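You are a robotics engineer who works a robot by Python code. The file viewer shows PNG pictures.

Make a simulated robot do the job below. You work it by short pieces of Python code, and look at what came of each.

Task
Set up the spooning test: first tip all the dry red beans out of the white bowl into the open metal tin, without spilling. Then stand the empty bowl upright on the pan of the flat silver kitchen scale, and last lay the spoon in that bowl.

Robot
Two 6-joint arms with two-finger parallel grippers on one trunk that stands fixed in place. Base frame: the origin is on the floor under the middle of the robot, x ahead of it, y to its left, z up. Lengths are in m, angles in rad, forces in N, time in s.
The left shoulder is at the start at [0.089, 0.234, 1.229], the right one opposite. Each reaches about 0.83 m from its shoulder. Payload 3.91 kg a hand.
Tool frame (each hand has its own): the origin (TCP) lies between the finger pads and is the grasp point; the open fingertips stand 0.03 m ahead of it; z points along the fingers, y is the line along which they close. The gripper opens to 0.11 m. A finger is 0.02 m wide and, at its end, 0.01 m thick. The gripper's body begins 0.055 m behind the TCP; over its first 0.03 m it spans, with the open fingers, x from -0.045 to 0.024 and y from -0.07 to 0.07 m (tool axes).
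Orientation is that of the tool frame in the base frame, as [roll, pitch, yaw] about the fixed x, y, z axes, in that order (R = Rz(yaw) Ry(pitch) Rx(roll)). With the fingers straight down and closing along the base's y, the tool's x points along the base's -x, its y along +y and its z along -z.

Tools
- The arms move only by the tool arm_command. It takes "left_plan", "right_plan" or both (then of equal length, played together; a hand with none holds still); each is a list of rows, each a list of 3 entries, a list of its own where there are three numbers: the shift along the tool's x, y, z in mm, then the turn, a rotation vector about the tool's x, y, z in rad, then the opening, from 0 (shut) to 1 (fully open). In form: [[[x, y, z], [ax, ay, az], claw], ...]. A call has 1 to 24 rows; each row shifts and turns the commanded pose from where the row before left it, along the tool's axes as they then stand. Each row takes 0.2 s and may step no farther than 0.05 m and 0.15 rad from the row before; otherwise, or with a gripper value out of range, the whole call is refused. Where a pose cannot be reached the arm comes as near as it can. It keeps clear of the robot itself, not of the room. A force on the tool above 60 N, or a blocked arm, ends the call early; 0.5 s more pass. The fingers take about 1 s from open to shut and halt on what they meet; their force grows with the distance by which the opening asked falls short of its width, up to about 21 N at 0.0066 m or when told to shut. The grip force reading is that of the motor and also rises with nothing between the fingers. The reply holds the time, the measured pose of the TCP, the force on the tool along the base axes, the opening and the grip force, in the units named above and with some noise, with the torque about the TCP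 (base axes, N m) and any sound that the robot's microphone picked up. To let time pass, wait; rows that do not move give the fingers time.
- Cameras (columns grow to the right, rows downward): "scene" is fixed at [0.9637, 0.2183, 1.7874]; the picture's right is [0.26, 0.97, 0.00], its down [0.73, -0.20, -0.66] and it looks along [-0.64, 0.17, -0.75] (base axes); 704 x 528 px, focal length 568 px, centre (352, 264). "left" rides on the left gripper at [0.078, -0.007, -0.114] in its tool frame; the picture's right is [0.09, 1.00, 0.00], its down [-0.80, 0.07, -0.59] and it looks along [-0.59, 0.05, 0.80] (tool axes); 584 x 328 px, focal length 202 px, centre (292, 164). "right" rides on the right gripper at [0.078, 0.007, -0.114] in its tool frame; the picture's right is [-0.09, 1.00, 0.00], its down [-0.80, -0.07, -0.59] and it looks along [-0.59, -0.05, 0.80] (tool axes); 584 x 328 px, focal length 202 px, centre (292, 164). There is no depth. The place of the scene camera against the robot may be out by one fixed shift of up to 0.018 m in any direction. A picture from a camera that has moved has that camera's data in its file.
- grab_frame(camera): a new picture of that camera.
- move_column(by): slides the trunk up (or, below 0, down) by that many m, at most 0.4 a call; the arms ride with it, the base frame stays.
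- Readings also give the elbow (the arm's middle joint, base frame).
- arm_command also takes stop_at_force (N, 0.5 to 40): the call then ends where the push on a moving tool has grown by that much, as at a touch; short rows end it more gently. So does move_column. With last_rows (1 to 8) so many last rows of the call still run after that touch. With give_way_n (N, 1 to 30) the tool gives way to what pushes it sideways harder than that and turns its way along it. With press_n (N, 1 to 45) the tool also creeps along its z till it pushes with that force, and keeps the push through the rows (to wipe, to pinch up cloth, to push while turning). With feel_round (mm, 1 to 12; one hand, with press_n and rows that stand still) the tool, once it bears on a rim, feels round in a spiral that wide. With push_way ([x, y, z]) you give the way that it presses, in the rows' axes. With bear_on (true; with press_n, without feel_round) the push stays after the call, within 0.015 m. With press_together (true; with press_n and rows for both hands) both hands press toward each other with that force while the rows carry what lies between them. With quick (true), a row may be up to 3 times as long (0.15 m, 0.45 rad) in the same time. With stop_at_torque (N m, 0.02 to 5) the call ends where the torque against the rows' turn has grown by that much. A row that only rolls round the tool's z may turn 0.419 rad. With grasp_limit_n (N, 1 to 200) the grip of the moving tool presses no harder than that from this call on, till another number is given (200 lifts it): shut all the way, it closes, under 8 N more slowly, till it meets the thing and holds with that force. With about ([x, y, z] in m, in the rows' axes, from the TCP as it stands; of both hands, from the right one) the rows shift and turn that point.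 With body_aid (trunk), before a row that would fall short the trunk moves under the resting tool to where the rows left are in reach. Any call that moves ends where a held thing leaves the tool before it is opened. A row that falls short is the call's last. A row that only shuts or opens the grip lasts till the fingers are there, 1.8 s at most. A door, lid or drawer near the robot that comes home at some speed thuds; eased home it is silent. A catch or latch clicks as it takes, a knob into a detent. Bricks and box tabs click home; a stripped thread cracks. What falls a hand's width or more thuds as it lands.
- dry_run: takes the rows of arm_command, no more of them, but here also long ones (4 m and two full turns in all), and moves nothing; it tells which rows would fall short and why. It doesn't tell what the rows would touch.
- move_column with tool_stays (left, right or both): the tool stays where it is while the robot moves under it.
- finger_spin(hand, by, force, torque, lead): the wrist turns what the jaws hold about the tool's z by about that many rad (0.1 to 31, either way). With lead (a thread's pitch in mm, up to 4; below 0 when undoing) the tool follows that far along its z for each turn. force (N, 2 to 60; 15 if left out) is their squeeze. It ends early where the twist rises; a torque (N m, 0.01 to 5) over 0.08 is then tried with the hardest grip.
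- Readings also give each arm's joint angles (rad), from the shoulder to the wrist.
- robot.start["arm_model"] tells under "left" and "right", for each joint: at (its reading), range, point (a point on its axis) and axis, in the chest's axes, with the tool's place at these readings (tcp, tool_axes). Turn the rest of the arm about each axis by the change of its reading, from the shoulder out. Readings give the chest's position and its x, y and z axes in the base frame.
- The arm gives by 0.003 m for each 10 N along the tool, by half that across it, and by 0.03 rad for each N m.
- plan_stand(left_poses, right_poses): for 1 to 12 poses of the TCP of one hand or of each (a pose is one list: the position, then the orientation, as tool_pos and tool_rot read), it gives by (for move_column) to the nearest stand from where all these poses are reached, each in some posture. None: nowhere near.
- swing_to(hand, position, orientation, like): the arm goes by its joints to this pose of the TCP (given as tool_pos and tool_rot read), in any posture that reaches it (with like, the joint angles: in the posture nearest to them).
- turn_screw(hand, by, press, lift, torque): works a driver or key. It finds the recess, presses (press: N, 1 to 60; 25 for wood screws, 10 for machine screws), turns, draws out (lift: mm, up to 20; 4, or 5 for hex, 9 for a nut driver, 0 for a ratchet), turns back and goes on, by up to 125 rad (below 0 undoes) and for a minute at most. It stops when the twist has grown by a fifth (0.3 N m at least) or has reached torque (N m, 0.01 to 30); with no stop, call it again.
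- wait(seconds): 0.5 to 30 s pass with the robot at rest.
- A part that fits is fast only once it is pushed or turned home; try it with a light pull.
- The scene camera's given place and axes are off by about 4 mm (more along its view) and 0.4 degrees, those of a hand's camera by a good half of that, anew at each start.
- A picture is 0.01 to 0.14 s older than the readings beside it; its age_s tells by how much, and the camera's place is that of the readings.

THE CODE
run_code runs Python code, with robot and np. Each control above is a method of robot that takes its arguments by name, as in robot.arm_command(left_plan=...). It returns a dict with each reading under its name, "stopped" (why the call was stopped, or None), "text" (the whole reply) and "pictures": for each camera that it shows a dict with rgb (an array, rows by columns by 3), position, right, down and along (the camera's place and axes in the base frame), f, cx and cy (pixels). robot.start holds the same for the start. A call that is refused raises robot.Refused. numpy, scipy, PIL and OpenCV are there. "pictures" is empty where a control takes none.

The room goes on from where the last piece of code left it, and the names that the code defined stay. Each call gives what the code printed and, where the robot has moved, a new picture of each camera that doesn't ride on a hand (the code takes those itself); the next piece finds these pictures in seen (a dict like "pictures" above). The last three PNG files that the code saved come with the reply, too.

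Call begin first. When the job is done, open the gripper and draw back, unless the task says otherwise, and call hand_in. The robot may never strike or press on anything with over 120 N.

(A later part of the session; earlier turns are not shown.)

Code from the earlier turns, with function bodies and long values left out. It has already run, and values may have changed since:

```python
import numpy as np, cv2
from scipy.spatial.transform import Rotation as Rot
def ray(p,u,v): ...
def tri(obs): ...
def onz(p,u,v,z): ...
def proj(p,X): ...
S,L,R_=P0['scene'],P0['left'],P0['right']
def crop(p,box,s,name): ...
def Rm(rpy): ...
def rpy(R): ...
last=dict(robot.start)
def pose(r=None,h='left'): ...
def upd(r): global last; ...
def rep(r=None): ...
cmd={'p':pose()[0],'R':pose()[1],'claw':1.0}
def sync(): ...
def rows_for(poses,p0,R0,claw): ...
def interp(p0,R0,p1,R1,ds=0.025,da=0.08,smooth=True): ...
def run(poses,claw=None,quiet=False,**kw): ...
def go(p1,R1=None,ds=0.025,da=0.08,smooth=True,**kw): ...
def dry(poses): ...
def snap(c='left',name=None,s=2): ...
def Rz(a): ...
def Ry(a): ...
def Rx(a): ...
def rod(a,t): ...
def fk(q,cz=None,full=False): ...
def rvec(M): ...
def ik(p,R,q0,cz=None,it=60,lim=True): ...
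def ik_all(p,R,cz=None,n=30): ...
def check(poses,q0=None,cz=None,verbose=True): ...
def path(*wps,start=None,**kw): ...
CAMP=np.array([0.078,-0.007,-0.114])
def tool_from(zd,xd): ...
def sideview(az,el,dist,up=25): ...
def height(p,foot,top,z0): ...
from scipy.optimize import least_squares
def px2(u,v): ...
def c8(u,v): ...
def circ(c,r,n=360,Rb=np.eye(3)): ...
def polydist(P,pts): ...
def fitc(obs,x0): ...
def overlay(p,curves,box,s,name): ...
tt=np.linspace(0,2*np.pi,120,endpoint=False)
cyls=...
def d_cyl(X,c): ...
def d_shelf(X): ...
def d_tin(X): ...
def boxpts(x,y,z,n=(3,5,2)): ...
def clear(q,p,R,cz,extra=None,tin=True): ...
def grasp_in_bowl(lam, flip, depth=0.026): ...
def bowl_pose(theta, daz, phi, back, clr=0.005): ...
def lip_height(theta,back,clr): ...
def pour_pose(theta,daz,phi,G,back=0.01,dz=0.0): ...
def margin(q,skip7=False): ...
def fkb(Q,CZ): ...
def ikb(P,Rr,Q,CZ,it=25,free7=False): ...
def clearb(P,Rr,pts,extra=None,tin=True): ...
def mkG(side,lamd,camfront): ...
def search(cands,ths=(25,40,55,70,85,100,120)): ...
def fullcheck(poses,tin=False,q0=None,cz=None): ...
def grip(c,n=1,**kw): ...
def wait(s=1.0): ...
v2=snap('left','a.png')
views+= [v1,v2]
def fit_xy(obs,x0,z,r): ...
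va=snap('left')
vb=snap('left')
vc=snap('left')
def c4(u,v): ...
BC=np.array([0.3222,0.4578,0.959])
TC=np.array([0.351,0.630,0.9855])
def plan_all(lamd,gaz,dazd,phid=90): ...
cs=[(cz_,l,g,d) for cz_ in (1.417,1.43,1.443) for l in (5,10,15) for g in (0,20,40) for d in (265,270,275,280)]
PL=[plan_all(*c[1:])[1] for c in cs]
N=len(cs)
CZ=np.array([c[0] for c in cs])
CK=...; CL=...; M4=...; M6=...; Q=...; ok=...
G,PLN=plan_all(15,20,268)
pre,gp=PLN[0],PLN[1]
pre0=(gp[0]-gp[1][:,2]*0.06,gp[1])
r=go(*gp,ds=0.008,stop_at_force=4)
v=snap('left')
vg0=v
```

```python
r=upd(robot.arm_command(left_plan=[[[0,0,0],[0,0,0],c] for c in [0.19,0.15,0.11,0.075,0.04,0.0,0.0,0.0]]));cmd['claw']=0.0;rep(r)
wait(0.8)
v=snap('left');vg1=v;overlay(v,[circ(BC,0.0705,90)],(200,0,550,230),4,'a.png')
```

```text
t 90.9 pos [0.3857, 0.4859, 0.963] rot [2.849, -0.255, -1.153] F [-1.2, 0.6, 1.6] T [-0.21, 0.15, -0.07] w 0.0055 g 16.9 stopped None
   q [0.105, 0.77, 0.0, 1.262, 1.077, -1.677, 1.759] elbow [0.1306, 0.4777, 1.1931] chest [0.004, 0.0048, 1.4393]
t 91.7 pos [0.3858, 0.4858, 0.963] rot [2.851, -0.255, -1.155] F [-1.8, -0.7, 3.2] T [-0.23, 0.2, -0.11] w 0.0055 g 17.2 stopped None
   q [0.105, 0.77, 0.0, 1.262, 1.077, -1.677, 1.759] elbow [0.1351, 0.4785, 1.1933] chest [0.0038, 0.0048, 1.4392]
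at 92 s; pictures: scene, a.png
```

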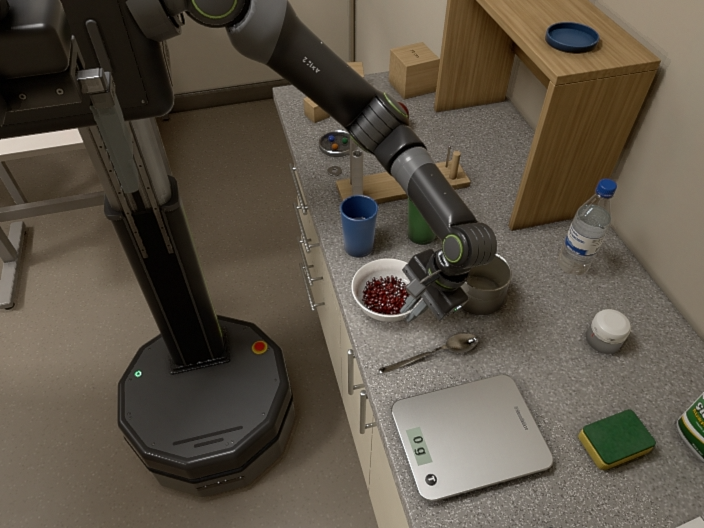

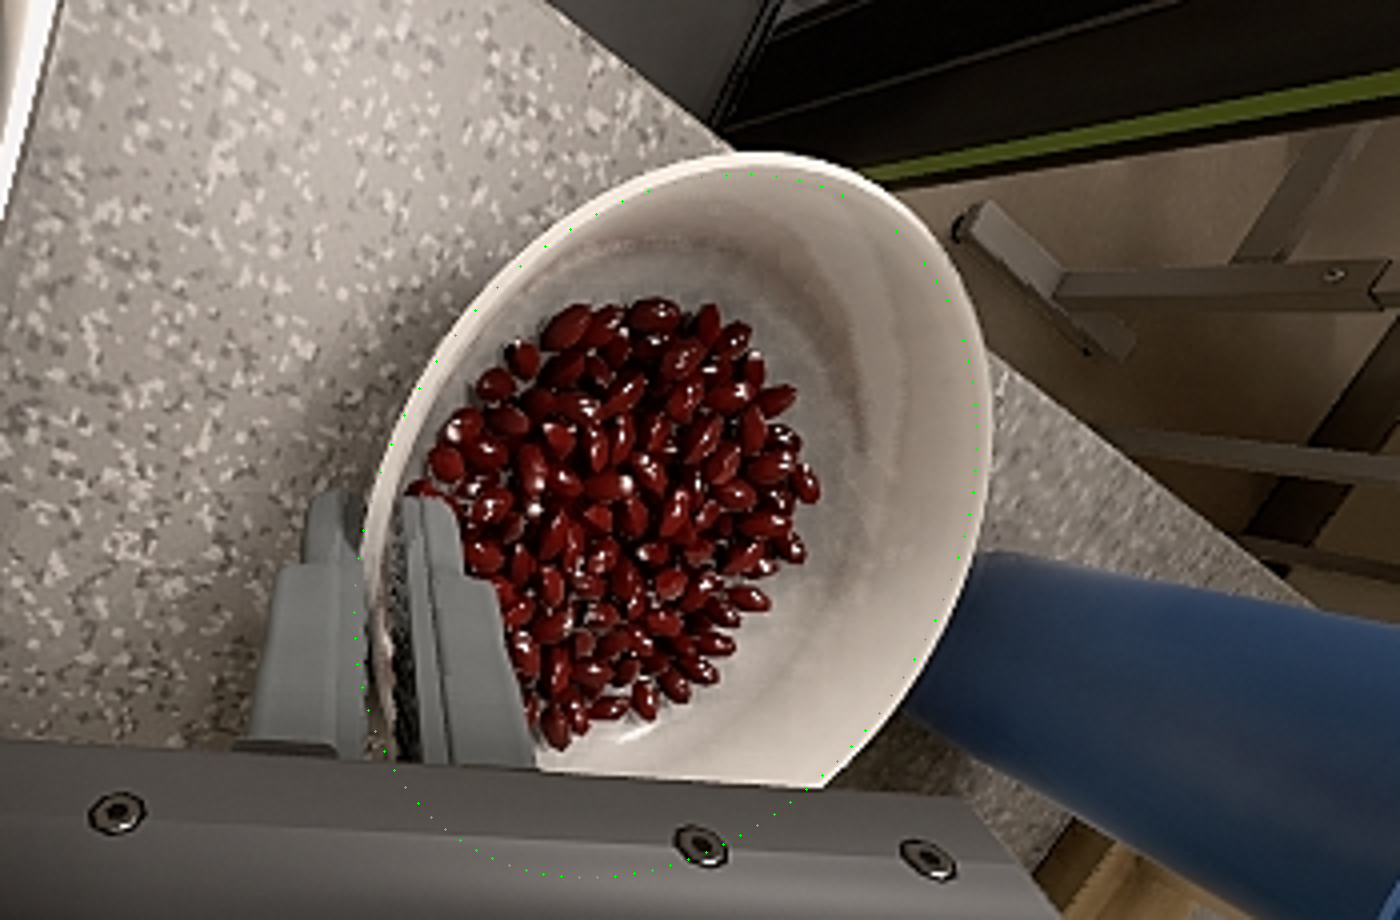

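```python
go(gp[0]+[0,0.003,0.025],gp[1],ds=0.005)
wait(1.0)
v=snap('left');vg2=v;sg2=snap('scene');pg2=pose()
overlay(v,[circ(BC+[0,0.003,0.025],0.0705,90)],(200,0,550,230),4,'a.png')
crop(sg2,(330,200,530,370),5,'b.png')
```

```text
t 93.9 pos [0.3857, 0.4892, 0.9864] rot [2.858, -0.251, -1.151] F [-0.2, -0.4, -3.4] T [0.06, -0.15, -0.01] w 0.0054 g 17.1 stopped None
   q [0.089, 0.819, 0.0, 1.332, 1.127, -1.7, 1.81] elbow [0.1291, 0.4896, 1.205] chest [0.0066, 0.0046, 1.4402]
   err mm [ 1.1594  1.0276 -0.8882] rad [ 0.0024 -0.0042 -0.0018]
t 94.9 pos [0.3858, 0.4894, 0.9864] rot [2.858, -0.251, -1.151] F [0.5, -0.3, -2.7] T [0.07, -0.24, 0.02] w 0.0054 g 17.0 stopped None
   q [0.089, 0.819, 0.0, 1.332, 1.127, -1.7, 1.81] elbow [0.1291, 0.4896, 1.205] chest [0.0066, 0.0048, 1.4402]
at 95 s; pictures: scene, a.png, b.png
```

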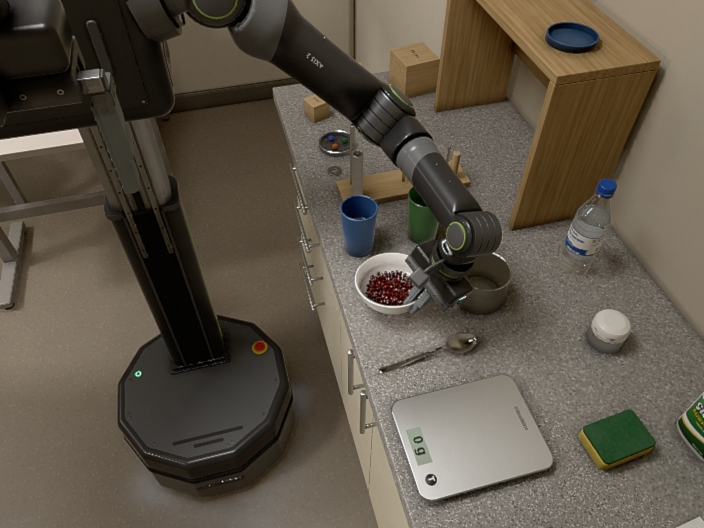

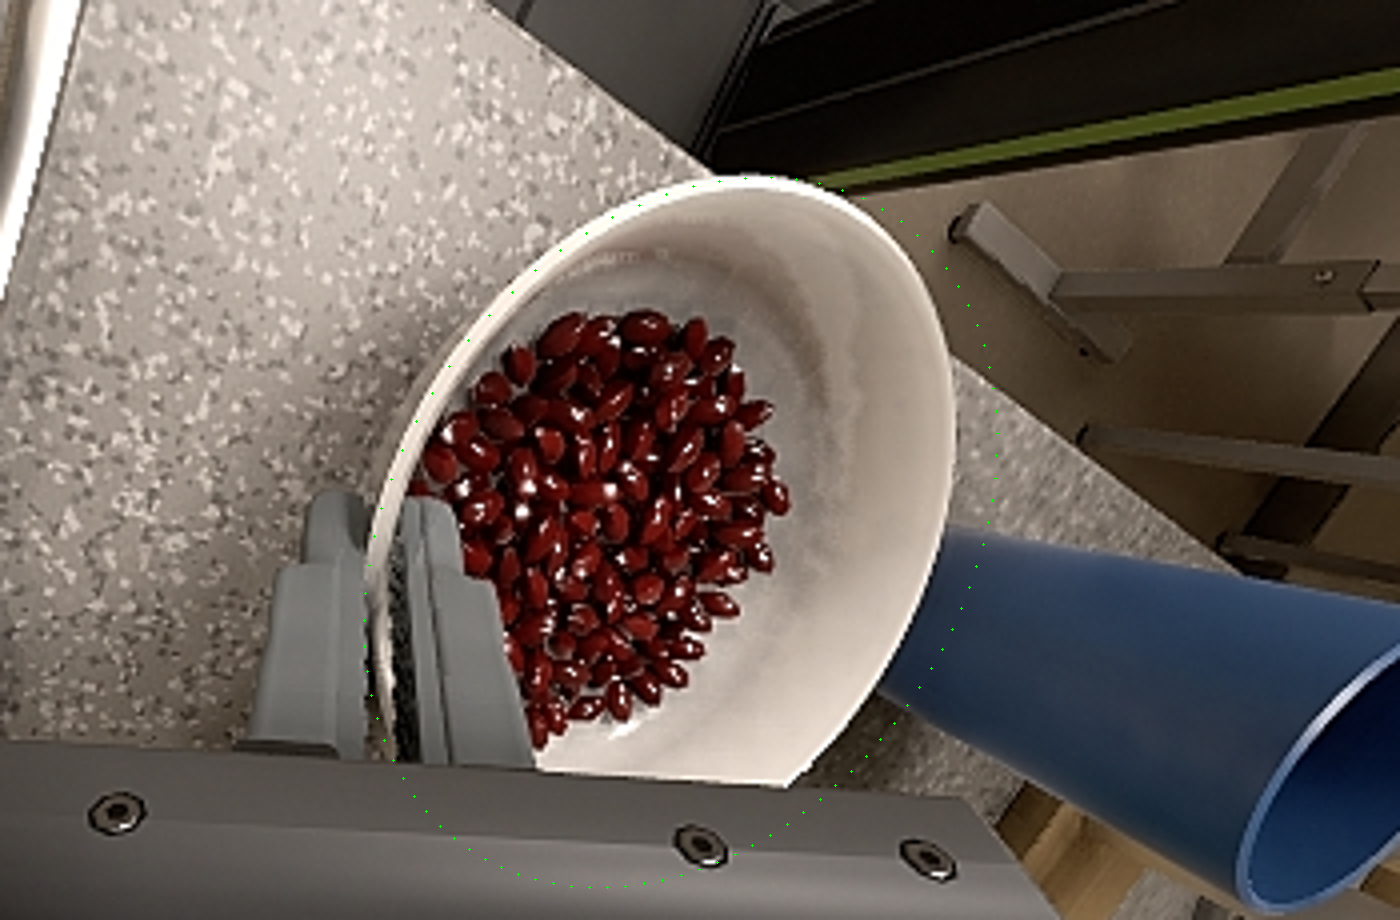

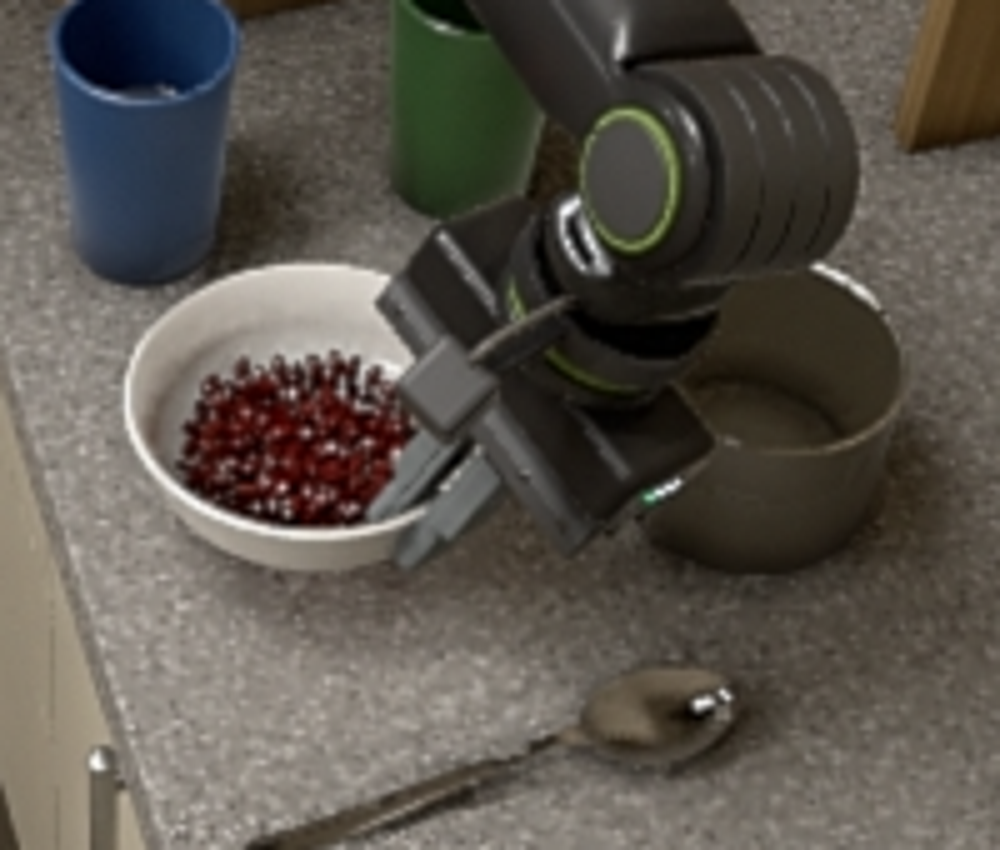

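```python
from scipy.ndimage import map_coordinates,gaussian_filter
def gmask_hand(p):
    m=np.ones(p['rgb'].shape[:2],np.uint8)
    cv2.fillPoly(m,[np.array([[100,328],[105,215],[148,178],[450,195],[480,245],[584,328]])],0);return m
def edges(p,c,r,Rb=np.eye(3),w=5,mask=None,n=120,thr=14,off=0):
    g=gaussian_filter(p['rgb'].astype(float).mean(2),0.5)
    P=proj(p,circ(c,r,n,Rb));T=np.roll(P,-1,0)-np.roll(P,1,0);Nn=np.c_[T[:,1],-T[:,0]];Nn/=np.linalg.norm(Nn,axis=1)[:,None]
    if ((P-P.mean(0))*Nn).sum()<0:Nn=-Nn
    out=[];s=np.arange(-w,w+0.01,0.25)+off
    for a,nn in zip(P,Nn):
        L_=a+s[:,None]*nn
        if L_.min()<1 or L_[:,0].max()>g.shape[1]-2 or L_[:,1].max()>g.shape[0]-2:continue
        if mask is not None and not mask[L_[:,1].astype(int),L_[:,0].astype(int)].all():continue
        pr_=map_coordinates(g,[L_[:,1],L_[:,0]],order=1);dd=pr_[:-4]-pr_[4:];i=dd.argmax()
        if dd[i]>thr and 0<i<len(dd)-1:out.append(L_[i+2])
    return np.array(out)
def sres(p,pts,c,r,Rb=np.eye(3),rho=0.0018):
    X=circ(c,r,240,Rb);P=proj(p,X);dep=np.linalg.norm(X-np.array(p['position']),axis=1)
    T=np.roll(P,-1,0)-np.roll(P,1,0);Nn=np.c_[T[:,1],-T[:,0]];Nn/=np.linalg.norm(Nn,axis=1)[:,None]
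    if ((P-P.mean(0))*Nn).sum()<0:Nn=-Nn
    i=np.linalg.norm(pts[:,None]-P[None],axis=2).argmin(1)
    al=(X-np.array(p['position']))@np.array(p['along'])
    rad=(P-[p['cx'],p['cy']])/p['f'];k=np.sqrt(1+((rad*Nn).sum(1))**2)
    return ((pts-P[i])*Nn[i]).sum(1)-(rho*p['f']/al*k)[i]
def adj(p,x):
    B=np.c_[p['right'],p['down'],p['along']];B2=B@Rot.from_rotvec(x[3:6]).as_matrix();q=dict(p)
    q['position']=np.array(p['position'])+B@x[:3];q['right'],q['down'],q['along']=B2.T;return q
def fingermask(p,w):
    m=gmask_hand(p)
    al=np.array([-0.59,0.05,0.80]);fake={'position':CAMP,'right':np.array([0.087,0.996,0]),'down':np.array([-0.80,0.07,-0.59]),'along':al/np.linalg.norm(al),'f':202.4,'cx':292,'cy':164}
    for s in(-1,1):
        pts=boxpts((-0.013,0.013),(s*(w/2-0.003),s*(w/2+0.02)),(-0.055,0.034),(2,2,2))
        cv2.fillConvexPoly(m,cv2.convexHull(proj(fake,pts).astype(np.int32)),0)
    return m
cal=[(views[0],.11),(views[1],.11),(views[2],.11),(views[3],.11),(views[4],.11),(views[6],.11),(v2,.044),(va,.038),(vc,.038),(vg0,.0255)]
E=[(p,edges(p,BC,0.0705,mask=fingermask(p,w),w=4)) for p,w in cal];print([len(e) for _,e in E])
Es=edges(S,BC+np.array([0,0.008,-0.007]),0.0705,w=3);print(len(Es))
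def f(x):
    return np.concatenate([sres(adj(p,x[4:10]),e,x[:3],x[3]) for p,e in E if len(e)]+[x[4:7]/0.0025,x[7:10]/0.004])
s=least_squares(f,np.r_[BC,0.069,np.zeros(6)],x_scale=0.001,loss='soft_l1',f_scale=0.5);print(s.x,np.median(abs(s.fun)))
XH=s.x[4:10];BCf=s.x[:3];RM=s.x[3]
print([np.round(np.median(abs(sres(adj(p,XH),e,BCf,RM))),2) for p,e in E])
s=least_squares(lambda x:np.r_[sres(adj(S,np.r_[x,0,0,0]),Es,BCf,RM),x/0.012],np.array([-0.007,-0.006,0]),x_scale=0.001,loss='soft_l1',f_scale=0.5);XS=np.r_[s.x,0,0,0];print(XS,np.median(abs(s.fun)))
```

```text
[120, 120, 79, 120, 54, 92, 114, 85, 91, 54]
120
[ 0.3235  0.4574  0.9628  0.0686 -0.0013  0.0009 -0.0027 -0.0068  0.001
  0.0007] 0.3171688395965383
[np.float64(0.22), np.float64(0.29), np.float64(0.62), np.float64(0.33), np.float64(1.07), np.float64(0.49), np.float64(0.29), np.float64(0.21), np.float64(0.19), np.float64(0.34)]
[-0.007  -0.007  -0.0003  0.      0.      0.    ] 0.1582929042583363
at 95 s; pictures: none, as the robot has not moved
```

```python
def Rn(x):return Rot.from_rotvec([x[0],x[1],0]).as_matrix()
def fit_held(v,c0,Rb0,sc=None,scmask=None,w=5):
    p=adj(v,XH);c=np.array(c0,float);Rb=Rb0
    for it,ww in enumerate([w,3,2.5]):
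        e=edges(p,c,RM+0.0018,Rb,w=ww,mask=fingermask(v,0.0055),thr=10)
        es=None
        if sc is not None:ps=adj(sc,XS);es=edges(ps,c,RM+0.0018,Rb,w=min(ww,3),mask=scmask)
        def f(x):
            R_=Rb@Rn(x[3:]);out=[sres(p,e,c+x[:3],RM,R_)]
            if es is not None and len(es):out.append(sres(ps,es,c+x[:3],RM,R_))
            return np.concatenate(out)
        s=least_squares(f,np.zeros(5),x_scale=[.001]*3+[.01]*2,loss='cauchy',f_scale=0.5);c=c+s.x[:3];Rb=Rb@Rn(s.x[3:])
    return c,Rb,np.median(abs(s.fun)),len(e)
m=np.ones((528,704),np.uint8);m[:,403:]=0
n20=np.array([np.cos(np.radians(20)),np.sin(np.radians(20)),0])
Rb_i=Rot.from_rotvec(np.cross([0,0,1],-n20)*0.12).as_matrix()@Rz(np.radians(20))
c,Rb,e,n=fit_held(vg2,BCf+[-0.001,0.001,0.016],Rb_i,sg2,m,w=6);print(c,Rb[:,2],np.degrees(np.arccos(Rb[2,2])),e,n)
c_,Rb_,e,n=fit_held(vg2,c,Rb,w=3);print(c_,Rb_[:,2],np.degrees(np.arccos(Rb_[2,2])),e,n)
overlay(adj(vg2,XH),[circ(c,RM,90,Rb)],(200,0,550,230),4,'a.png')
overlay(adj(sg2,XS),[circ(c,RM,60,Rb),circ(TC,0.049,60)],(330,200,530,370),5,'b.png')
# tin
def fit_tin(obs,c0):
    c=np.array(c0,float);r=0.0488
    for ww in (3,2):
        Ee=[]
        for p,mk in obs:
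            g=dict(p);Ee.append((p,edges(p,c,r+0.001,w=ww,mask=mk,thr=12)))
        s=least_squares(lambda x:np.concatenate([sres(p,e,x[:3],x[3],rho=0.001) for p,e in Ee if len(e)]),np.r_[c,r],x_scale=0.001,loss='cauchy',f_scale=0.5);c,r=s.x[:3],s.x[3]
    return c,r,np.median(abs(s.fun)),[len(e) for _,e in Ee]
tobs3=[(adj(vb,XH),[c4(*a) for a in [(565,331),(372,505),(751,510),(565,682),(440,378),(690,380)]]),(adj(va,XH),[px2(*a) for a in [(586,228),(700,127),(788,205),(743,291),(620,162)]])]
print(fitc(tobs3,[0.351,0.631,0.9855,0.049]),fit_xy(tobs3,[0.351,0.631],0.9865,0.0487))
```

```text
[0.324  0.4614 0.9816] [-0.0713 -0.033   0.9969] 4.50782023718359 0.2596256884325361 69
[0.3255 0.4627 0.9834] [-0.0809 -0.0259  0.9964] 4.873168249482243 0.1349134566478587 69
(array([0.3521, 0.6314, 0.9893, 0.0489]), np.float64(0.915516644059836)) (array([0.3522, 0.6321]), np.float64(1.1580099162037294))
at 95 s; pictures: a.png, b.png
```

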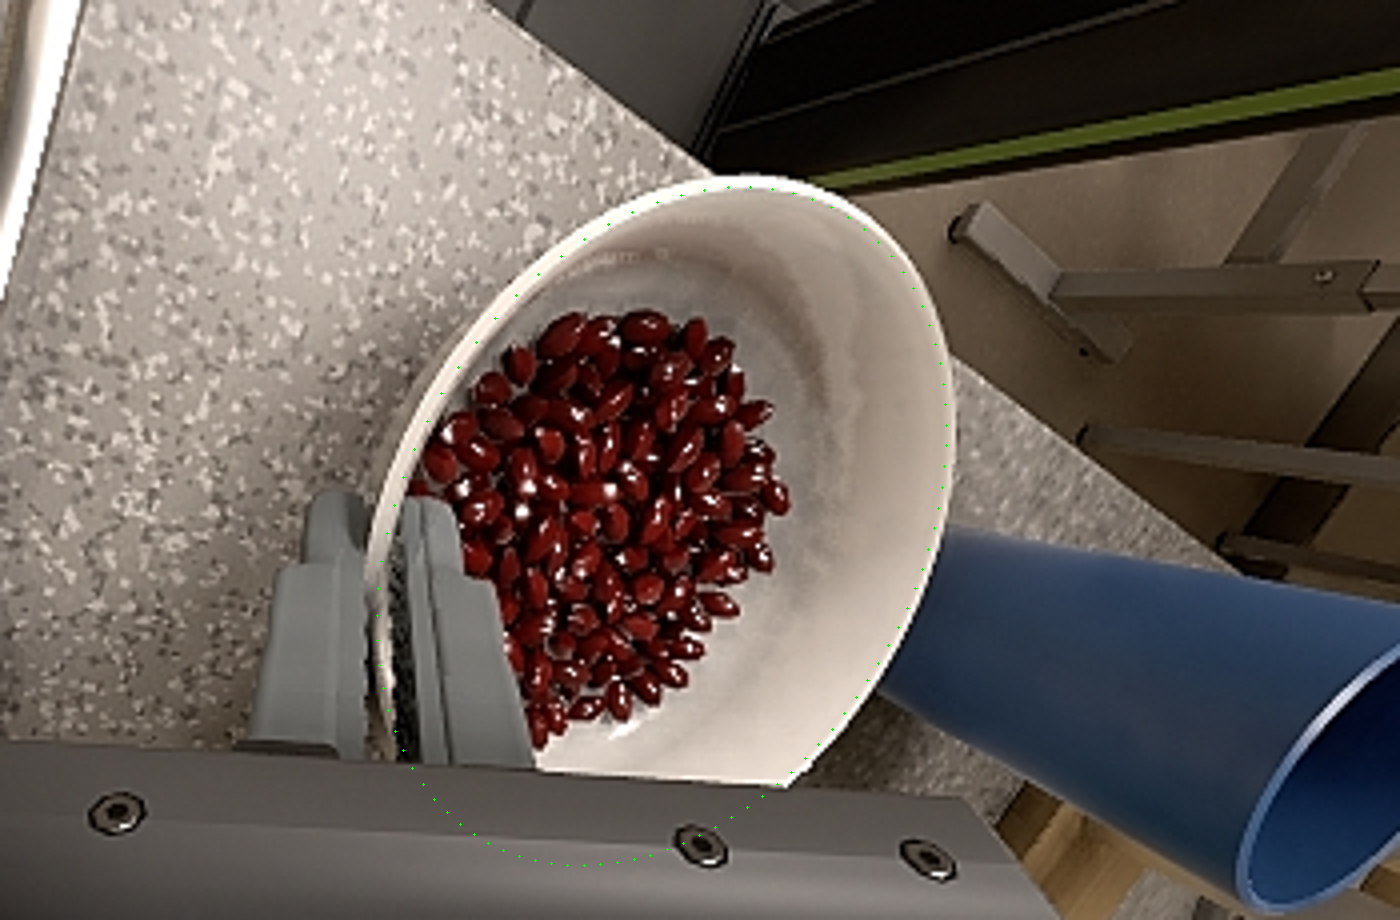

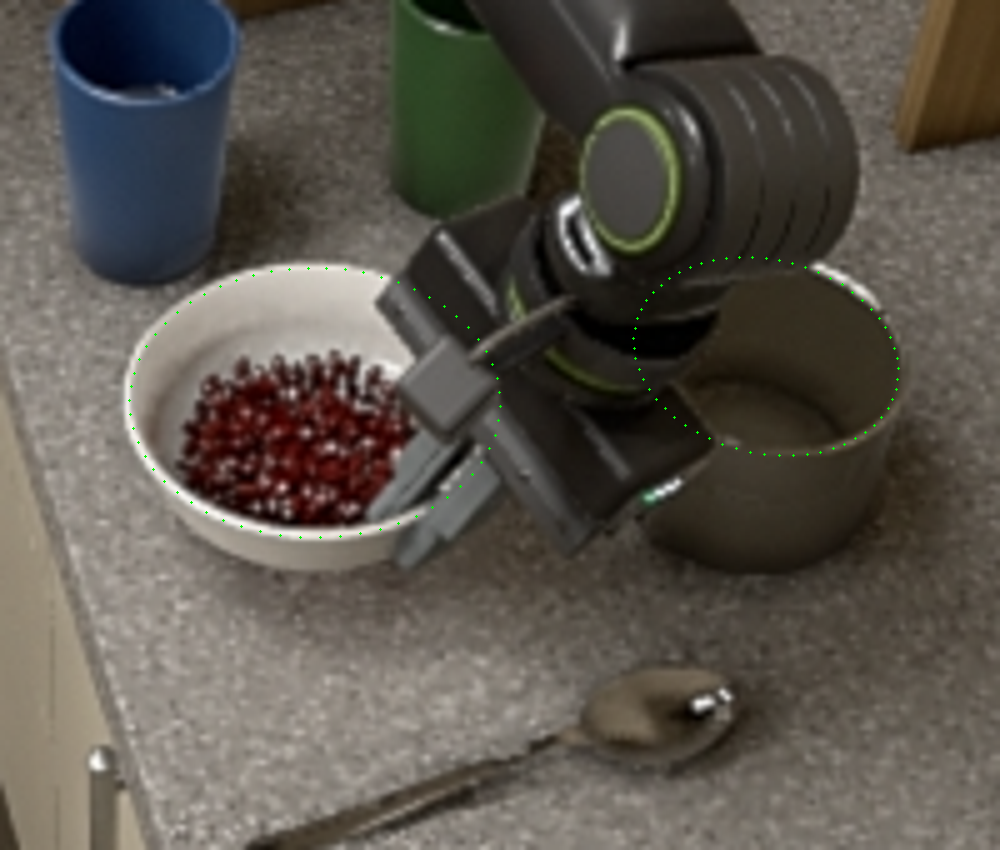

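```python
cH=(c+c_)/2;RbH=Rot.from_matrix([Rb,Rb_]).mean().as_matrix()
Gold=G;G=(RbH.T@(pg2[0]-cH),RbH.T@pg2[1]);print(G[0],Gold[0])
p=adj(views[6],XH);ax=np.r_[BCf[:2],0];pf=[[0.0704,0.0]]
for uv in [(1105,670),(1085,600),(1072,540),(1058,485),(1035,430),(1000,395),(950,362),(880,328),(845,315)]:
    o,d=ray(p,*c8(*uv));t=((ax-o)[:2]@d[:2])/(d[:2]@d[:2]);X=o+d*t;pf.append([np.linalg.norm((X-ax)[:2]),X[2]-BCf[2]])
print(np.array(pf))
print('foot front',onz(p,*c8(610,240),0.908),onz(p,*c8(610,240),0.910))
prof=np.array(pf);prof[1:,0]+=0.0005;prof=np.vstack([[0.0686,0.0018],prof,[0.03,-0.054]])
pr=np.concatenate([np.linspace(prof[i],prof[i+1],3,endpoint=False) for i in range(len(prof)-1)])
BOWL=np.concatenate([np.c_[r*np.cos(tt),r*np.sin(tt),np.full(120,z)] for r,z in pr]);BR=0.0686
TC=np.array([0.352,0.6315,0.989]);TR=0.0502
for th in [0,20,30,40,50,60,70,80,90,100,110,120,130]:
    print(th,[round(float(lip_height(np.radians(th),b,0.005)),3) for b in (0.005,0.01,0.015)])
```

```text
[ 0.0668  0.0048 -0.0016] [0.0679 0.0044 0.0033]
[[ 0.0704  0.    ]
 [ 0.0696 -0.0023]
 [ 0.0664 -0.0119]
 [ 0.0642 -0.0202]
 [ 0.0619 -0.0279]
 [ 0.0583 -0.0358]
 [ 0.0532 -0.041 ]
 [ 0.0459 -0.046 ]
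 [ 0.0356 -0.0512]
 [ 0.0304 -0.0531]]
foot front [0.3231 0.436  0.908 ] [0.3218 0.4306 0.91  ]
0 [0.059, 0.059, 0.058]
20 [0.042, 0.042, 0.041]
30 [0.034, 0.034, 0.034]
40 [0.027, 0.027, 0.027]
50 [0.02, 0.021, 0.021]
60 [0.013, 0.014, 0.015]
70 [0.006, 0.008, 0.009]
80 [-0.001, 0.002, 0.003]
90 [-0.009, -0.005, -0.003]
100 [-0.01, -0.009, -0.009]
110 [-0.009, -0.009, -0.008]
120 [-0.008, -0.008, -0.008]
130 [-0.007, -0.007, -0.007]
at 95 s; pictures: none, as the robot has not moved
```

```python
HH=np.array([0.062,0.044,0.036,0.029,0.022,0.015,0.009,0.003,-0.002,-0.003,-0.003,-0.003,-0.003])
DAZ=np.radians(268);PHI=-np.pi/2;BACK=0.008
def held(cb,Rb):return (np.array(cb)+Rb@G[0],Rb@G[1])
def PP(thd,dz=0.0,back=None):return pour_pose(np.radians(thd),DAZ,PHI,G,back=BACK if back is None else back,dz=dz)[:2]
Rb1=Rz(DAZ-PHI-np.radians(20))@RbH
carry=[held([0.327,0.485,1.04],RbH),held([0.335,0.53,1.064],RbH),held([0.35,0.635,1.066],Rot.from_rotvec([0.08,0,0]).as_matrix()@Rb1),PP(28,0.008)]
cp=path(*carry,ds=0.015,da=0.05)
w,m,qs=fullcheck(cp,tin=True);print('min q4',np.array(qs)[:,3].min(),'q6',np.array(qs)[:,5].min())
def bowl_of(p,R,G_=None):
    G_=G_ or G;Rb=R@G_[1].T;return p-Rb@G_[0],Rb
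def bowlclear(poses):
    out=[]
    for p,R in poses:
        cb,Rb=bowl_of(p,R);X=BOWL@Rb.T+cb
        out.append([d_tin(X).min()]+[d_cyl(X,cyls[k]).min() for k in('green','bottle','blue')])
    print('   bowl clearance tin/green/bottle/blue',np.min(out,0))
bowlclear(cp)
pp=[PP(t) for t in range(30,126,5)]
w,m,qs=fullcheck(pp,q0=qs[-1],tin=True);bowlclear(pp);print(np.array(qs)[::3].round(2))
dry(carry+pp)
```

```text
check: err 0.0000 margin 0.15 elbow z min 1.206 jump 0.07 end q [ 0.54  0.92  0.    0.68  0.44 -1.67  1.11]
   clearance 0.048 tin at 20 / 40
min q4 0.6803026514812661 q6 -1.8618088008743074
   bowl clearance tin/green/bottle/blue [0.0154 0.0753 0.0585 0.0482]
check: err 0.0000 margin 0.24 elbow z min 1.144 jump 0.16 end q [ 0.42  0.37  0.    0.55 -1.4  -1.77  2.29]
   clearance 0.045 tin at 19 / 20
   bowl clearance tin/green/bottle/blue [0.0065 0.0818 0.0595 0.1534]
[[ 0.52  0.91  0.    0.7   0.41 -1.66  1.14]
 [ 0.39  0.86  0.    0.99  0.21 -1.7   1.35]
 [ 0.32  0.77  0.    1.14 -0.08 -1.73  1.48]
 [ 0.29  0.66  0.    1.19 -0.41 -1.73  1.59]
 [ 0.28  0.54  0.    1.13 -0.76 -1.7   1.72]
 [ 0.3   0.45  0.    0.99 -1.07 -1.69  1.9 ]
 [ 0.37  0.39  0.    0.71 -1.33 -1.74  2.16]]
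every row is in reach
at 95 s; pictures: scene
```

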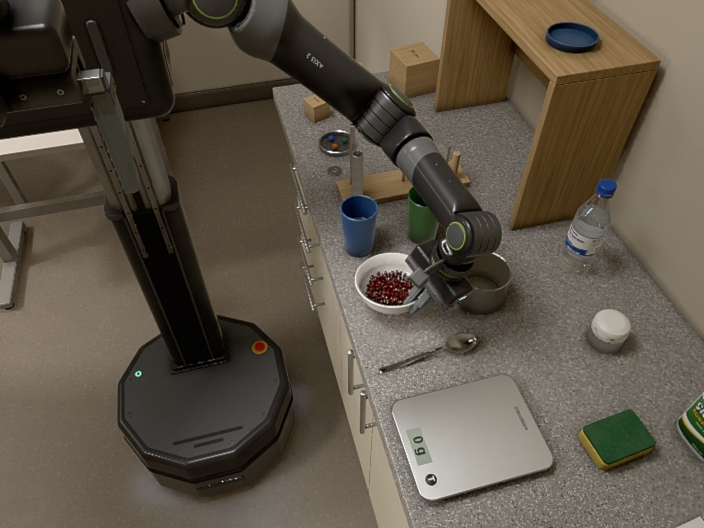

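```python
def look(tag='a',refit=True):
    v=snap('left');sc=snap('scene');p,R=pose();cb,Rb=bowl_of(p,R)
    c,Rf,e,n=fit_held(v,cb,Rb,w=4)
    zz=Rf[:,2];dd=np.r_[zz[:2],0];dd/=np.linalg.norm(dd)+1e-9
    low=circ(c,RM,360,Rf);low=low[low[:,2].argmin()]
    print('fit: dc mm',((c-cb)*1000).round(1),'tilt %.1f (model %.1f) az %.0f'%(np.degrees(np.arccos(zz[2])),np.degrees(np.arccos(Rb[2,2])),np.degrees(np.arctan2(dd[1],dd[0]))%360),'res %.2f n %d'%(e,n),'lip-tin mm',((low-TC)*1000).round(1))
    overlay(adj(v,XH),[circ(c,RM,60,Rf),circ(TC,0.049,50)],(200,0,550,210),4,'a.png')
    overlay(adj(sc,XS),[circ(c,RM,40,Rf),circ(TC,0.049,40)],(400,190,600,350),5,'b.png')
    return v,sc,c,Rf
run(path(*carry[:2],ds=0.015,da=0.05))
run(path(*carry[2:],ds=0.012,da=0.04))
wait(0.6)
_=look()
```

```text
t 98.9 pos [0.3959, 0.5566, 1.0697] rot [2.86, -0.254, -1.153] F [-0.3, 0.1, -3.0] T [0.07, -0.2, 0.02] w 0.0054 g 17.0 stopped None
   q [0.159, 1.026, 0.0, 1.251, 1.306, -1.78, 1.749] elbow [0.1411, 0.5327, 1.2663] chest [0.0056, 0.0038, 1.4397]
   err mm [-0.153  -0.7577  1.8119] rad [-0.002  -0.003  -0.0015]
t 106.6 pos [0.4216, 0.7019, 1.0671] rot [2.824, 0.236, -1.517] F [-0.6, -0.1, -3.0] T [0.0, -0.22, 0.0] w 0.0053 g 16.8 stopped None
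   q [0.478, 0.941, 0.0, 0.789, 0.487, -1.717, 1.152] elbow [0.2282, 0.5066, 1.2755] chest [0.007, 0.0056, 1.4391]
   err mm [ 0.2504 -0.7918 -0.5761] rad [-0.0044 -0.0061 -0.0039]
t 107.2 pos [0.4211, 0.7022, 1.0673] rot [2.823, 0.235, -1.515] F [-0.2, 0.0, -3.4] T [-0.03, -0.17, 0.03] w 0.0053 g 16.3 stopped None
   q [0.478, 0.941, 0.0, 0.789, 0.487, -1.717, 1.152] elbow [0.2282, 0.5066, 1.2755] chest [0.0067, 0.0056, 1.4391]
fit: dc mm [ 1.5 -1.2  1.5] tilt 27.5 (model 27.7) az 268 res 0.14 n 65 lip-tin mm [ 1.6  6.1 46.9]
at 107 s; pictures: scene, a.png, b.png
```

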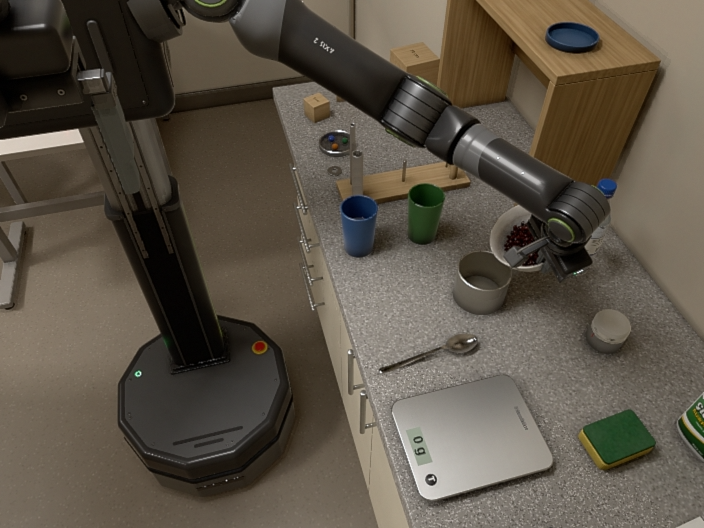

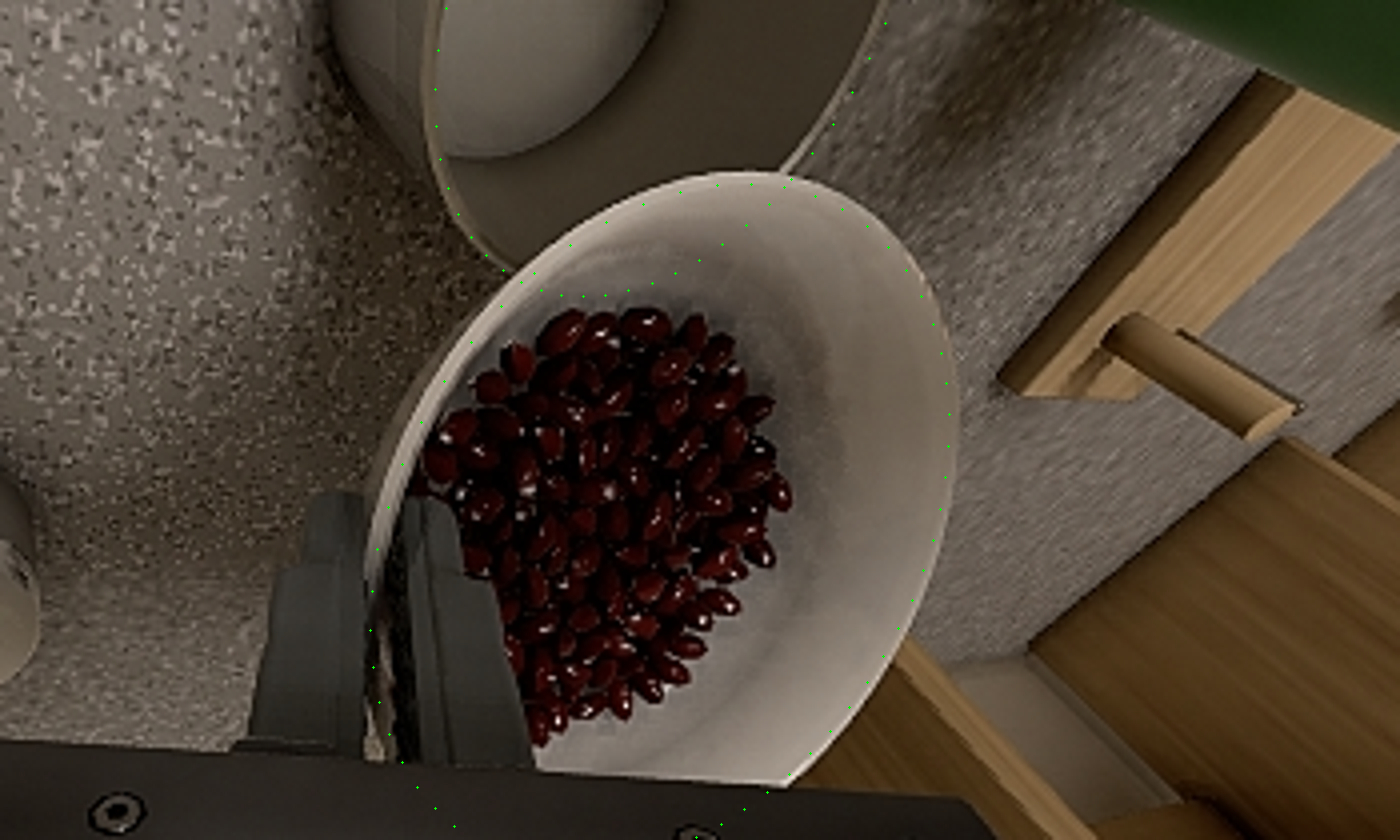

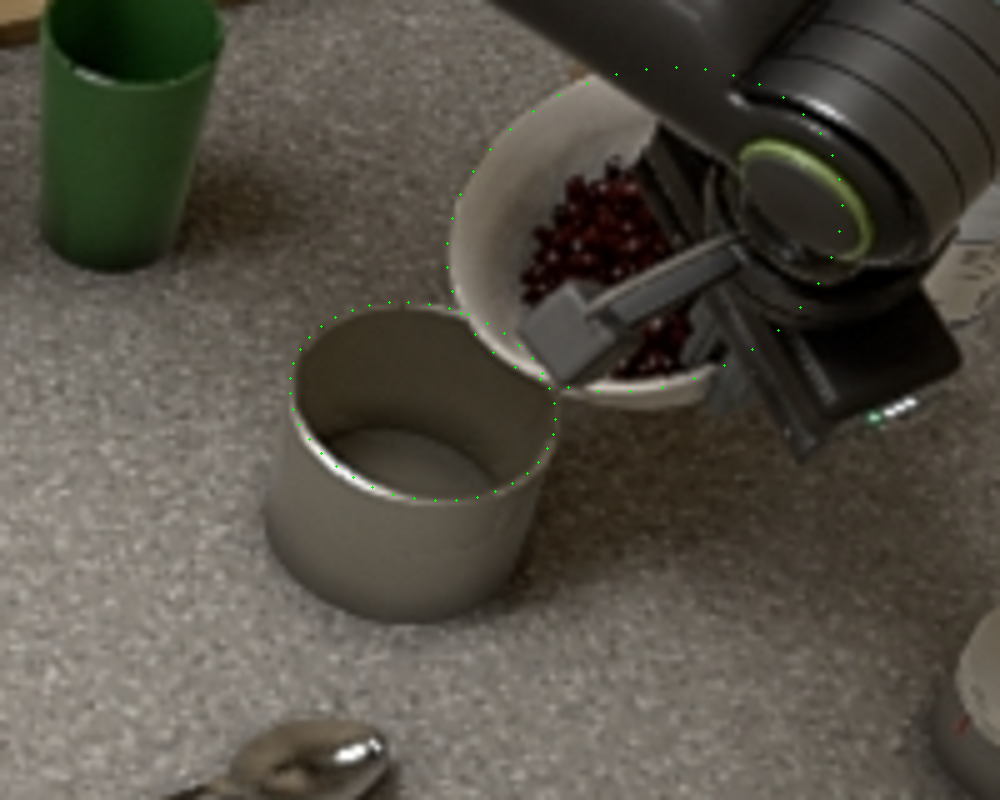

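```python
ths=np.linspace(28,55,21)[1:]
run([PP(t,0.008*max(0,(45-t)/17)) for t in ths])
wait(0.8)
_=look()
```

```text
t 112.1 pos [0.4218, 0.6811, 1.0666] rot [2.879, 0.713, -1.486] F [0.7, -1.4, -3.7] T [-0.09, -0.19, -0.03] w 0.0054 g 17.7 stopped None
   q [0.312, 0.813, 0.0, 1.157, 0.04, -1.751, 1.463] elbow [0.1987, 0.4844, 1.2216] chest [0.0064, 0.0052, 1.4391]
   err mm [ 1.2239  0.5575 -0.1386] rad [ 0.0039 -0.0046 -0.0014]
t 112.9 pos [0.4219, 0.6808, 1.067] rot [2.877, 0.713, -1.486] F [0.4, -0.3, -3.9] T [-0.05, -0.19, 0.02] w 0.0054 g 17.1 stopped None
   q [0.314, 0.813, 0.0, 1.159, 0.04, -1.754, 1.461] elbow [0.1966, 0.4845, 1.219] chest [0.0064, 0.0052, 1.4391]
fit: dc mm [ 0.5 -4.6 -4.7] tilt 54.9 (model 55.2) az 269 res 0.13 n 70 lip-tin mm [ 2.3  3.5 13.9]
at 113 s; pictures: scene, a.png, b.png
```

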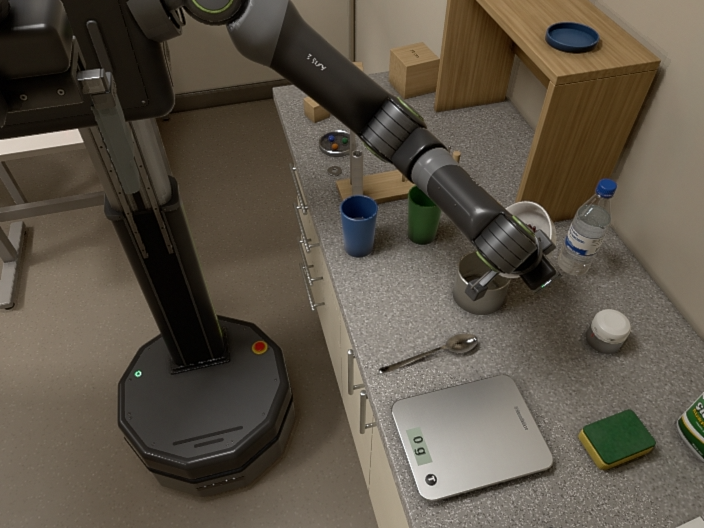

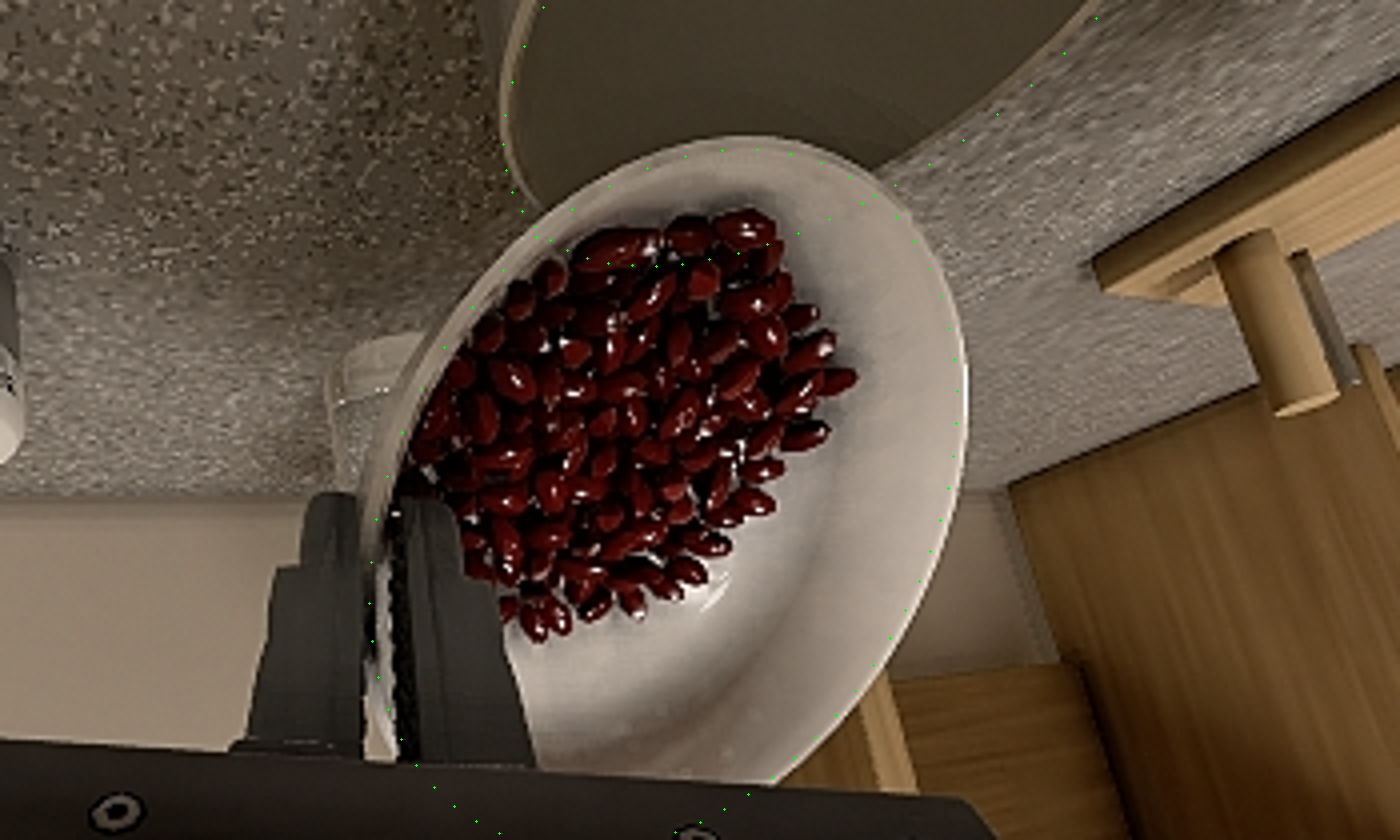

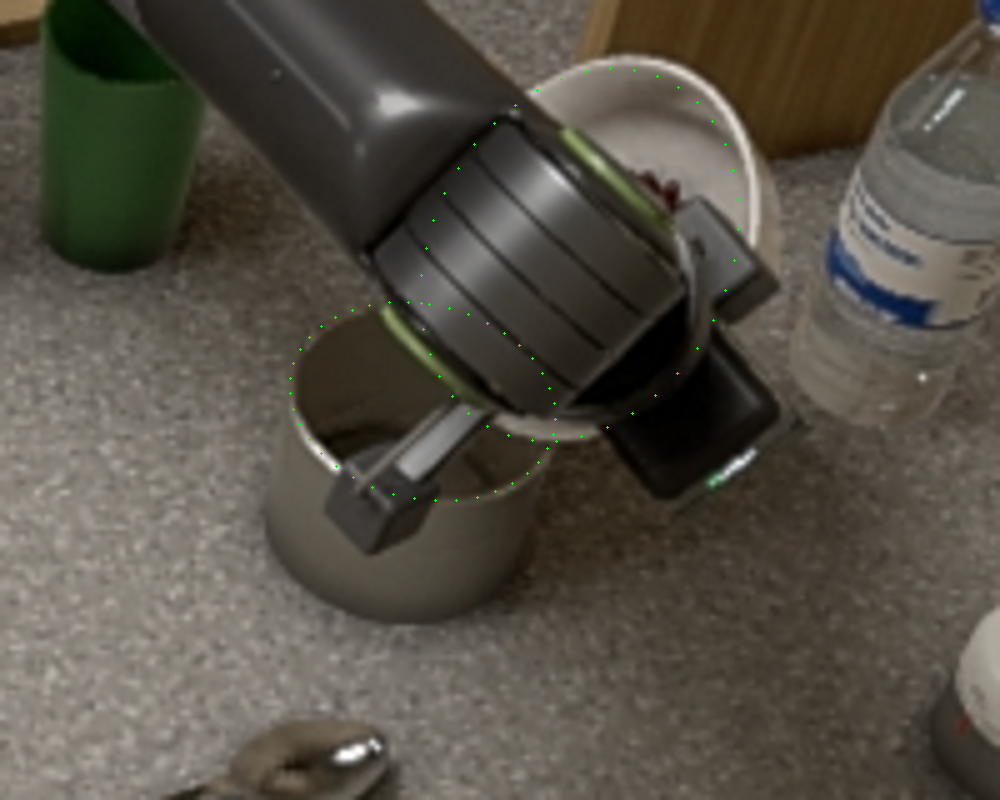

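```python
v,sc=_[0],_[1]
def h4(u,v):return (200+(u+0.5)/4-0.5,(v+0.5)/4-0.5)
def s5(u,v):return (400+(u+0.5)/5-0.5,190+(v+0.5)/5-0.5)
def fit_manual(v,hp,sc=None,sp=None,pz=None):
    p,R=pz or pose();cb,Rb=bowl_of(p,R);piv=p+R[:,2]*0.014
    def mk(x):
        Rr=Rot.from_rotvec(R@x[:3]).as_matrix();return piv+Rr@(cb-piv)+R@x[3:],Rr@Rb
    def f(x):
        c,R_=mk(x);o=[sres(adj(v,XH),np.array(hp),c,RM,R_),x[3:]/0.0015]
        if sp is not None:o.append(sres(adj(sc,XS),np.array(sp),c,RM,R_))
        return np.concatenate(o)
    s=least_squares(f,np.zeros(6),x_scale=[.01]*3+[.001]*3,loss='soft_l1',f_scale=0.7);c,Rf=mk(s.x)
    low=circ(c,RM,360,Rf);low=low[low[:,2].argmin()];zz=Rf[:,2]
    print('rot(tool) deg',np.degrees(s.x[:3]).round(1),'shift',(s.x[3:]*1000).round(1),'res',np.abs(s.fun).round(1))
    print(' tilt %.1f az %.0f'%(np.degrees(np.arccos(zz[2])),np.degrees(np.arctan2(zz[1],zz[0]))%360),'lip-tin',((low-TC)*1000).round(1),'clear',d_tin(BOWL@Rf.T+c).min().round(4))
    return c,Rf
hp=[h4(*a) for a in [(740,136),(970,400),(930,240),(870,172),(944,560),(852,715),(780,780),(620,165),(520,242),(430,345)]]
sp=[s5(*a) for a in [(635,55),(560,72),(732,103),(761,200),(555,437)]]
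c,Rf=fit_manual(v,hp,sc,sp)
overlay(adj(v,XH),[circ(c,RM,90,Rf)],(280,20,460,200),6,'a.png')
overlay(adj(sc,XS),[circ(c,RM,40,Rf),circ(TC,0.049,40)],(400,190,600,350),5,'b.png')
```

```text
rot(tool) deg [-0.3  3.  -5.3] shift [-0.1 -0.3  0.3] res [0.6 0.7 0.5 0.4 0.6 0.5 0.3 1.1 0.7 0.3 0.1 0.2 0.2 1.8 0.2 3.8 2.8 1.7]
 tilt 54.1 az 270 lip-tin [ 3.6  2.8 15.1] clear 0.004
at 113 s; pictures: a.png, b.png
```

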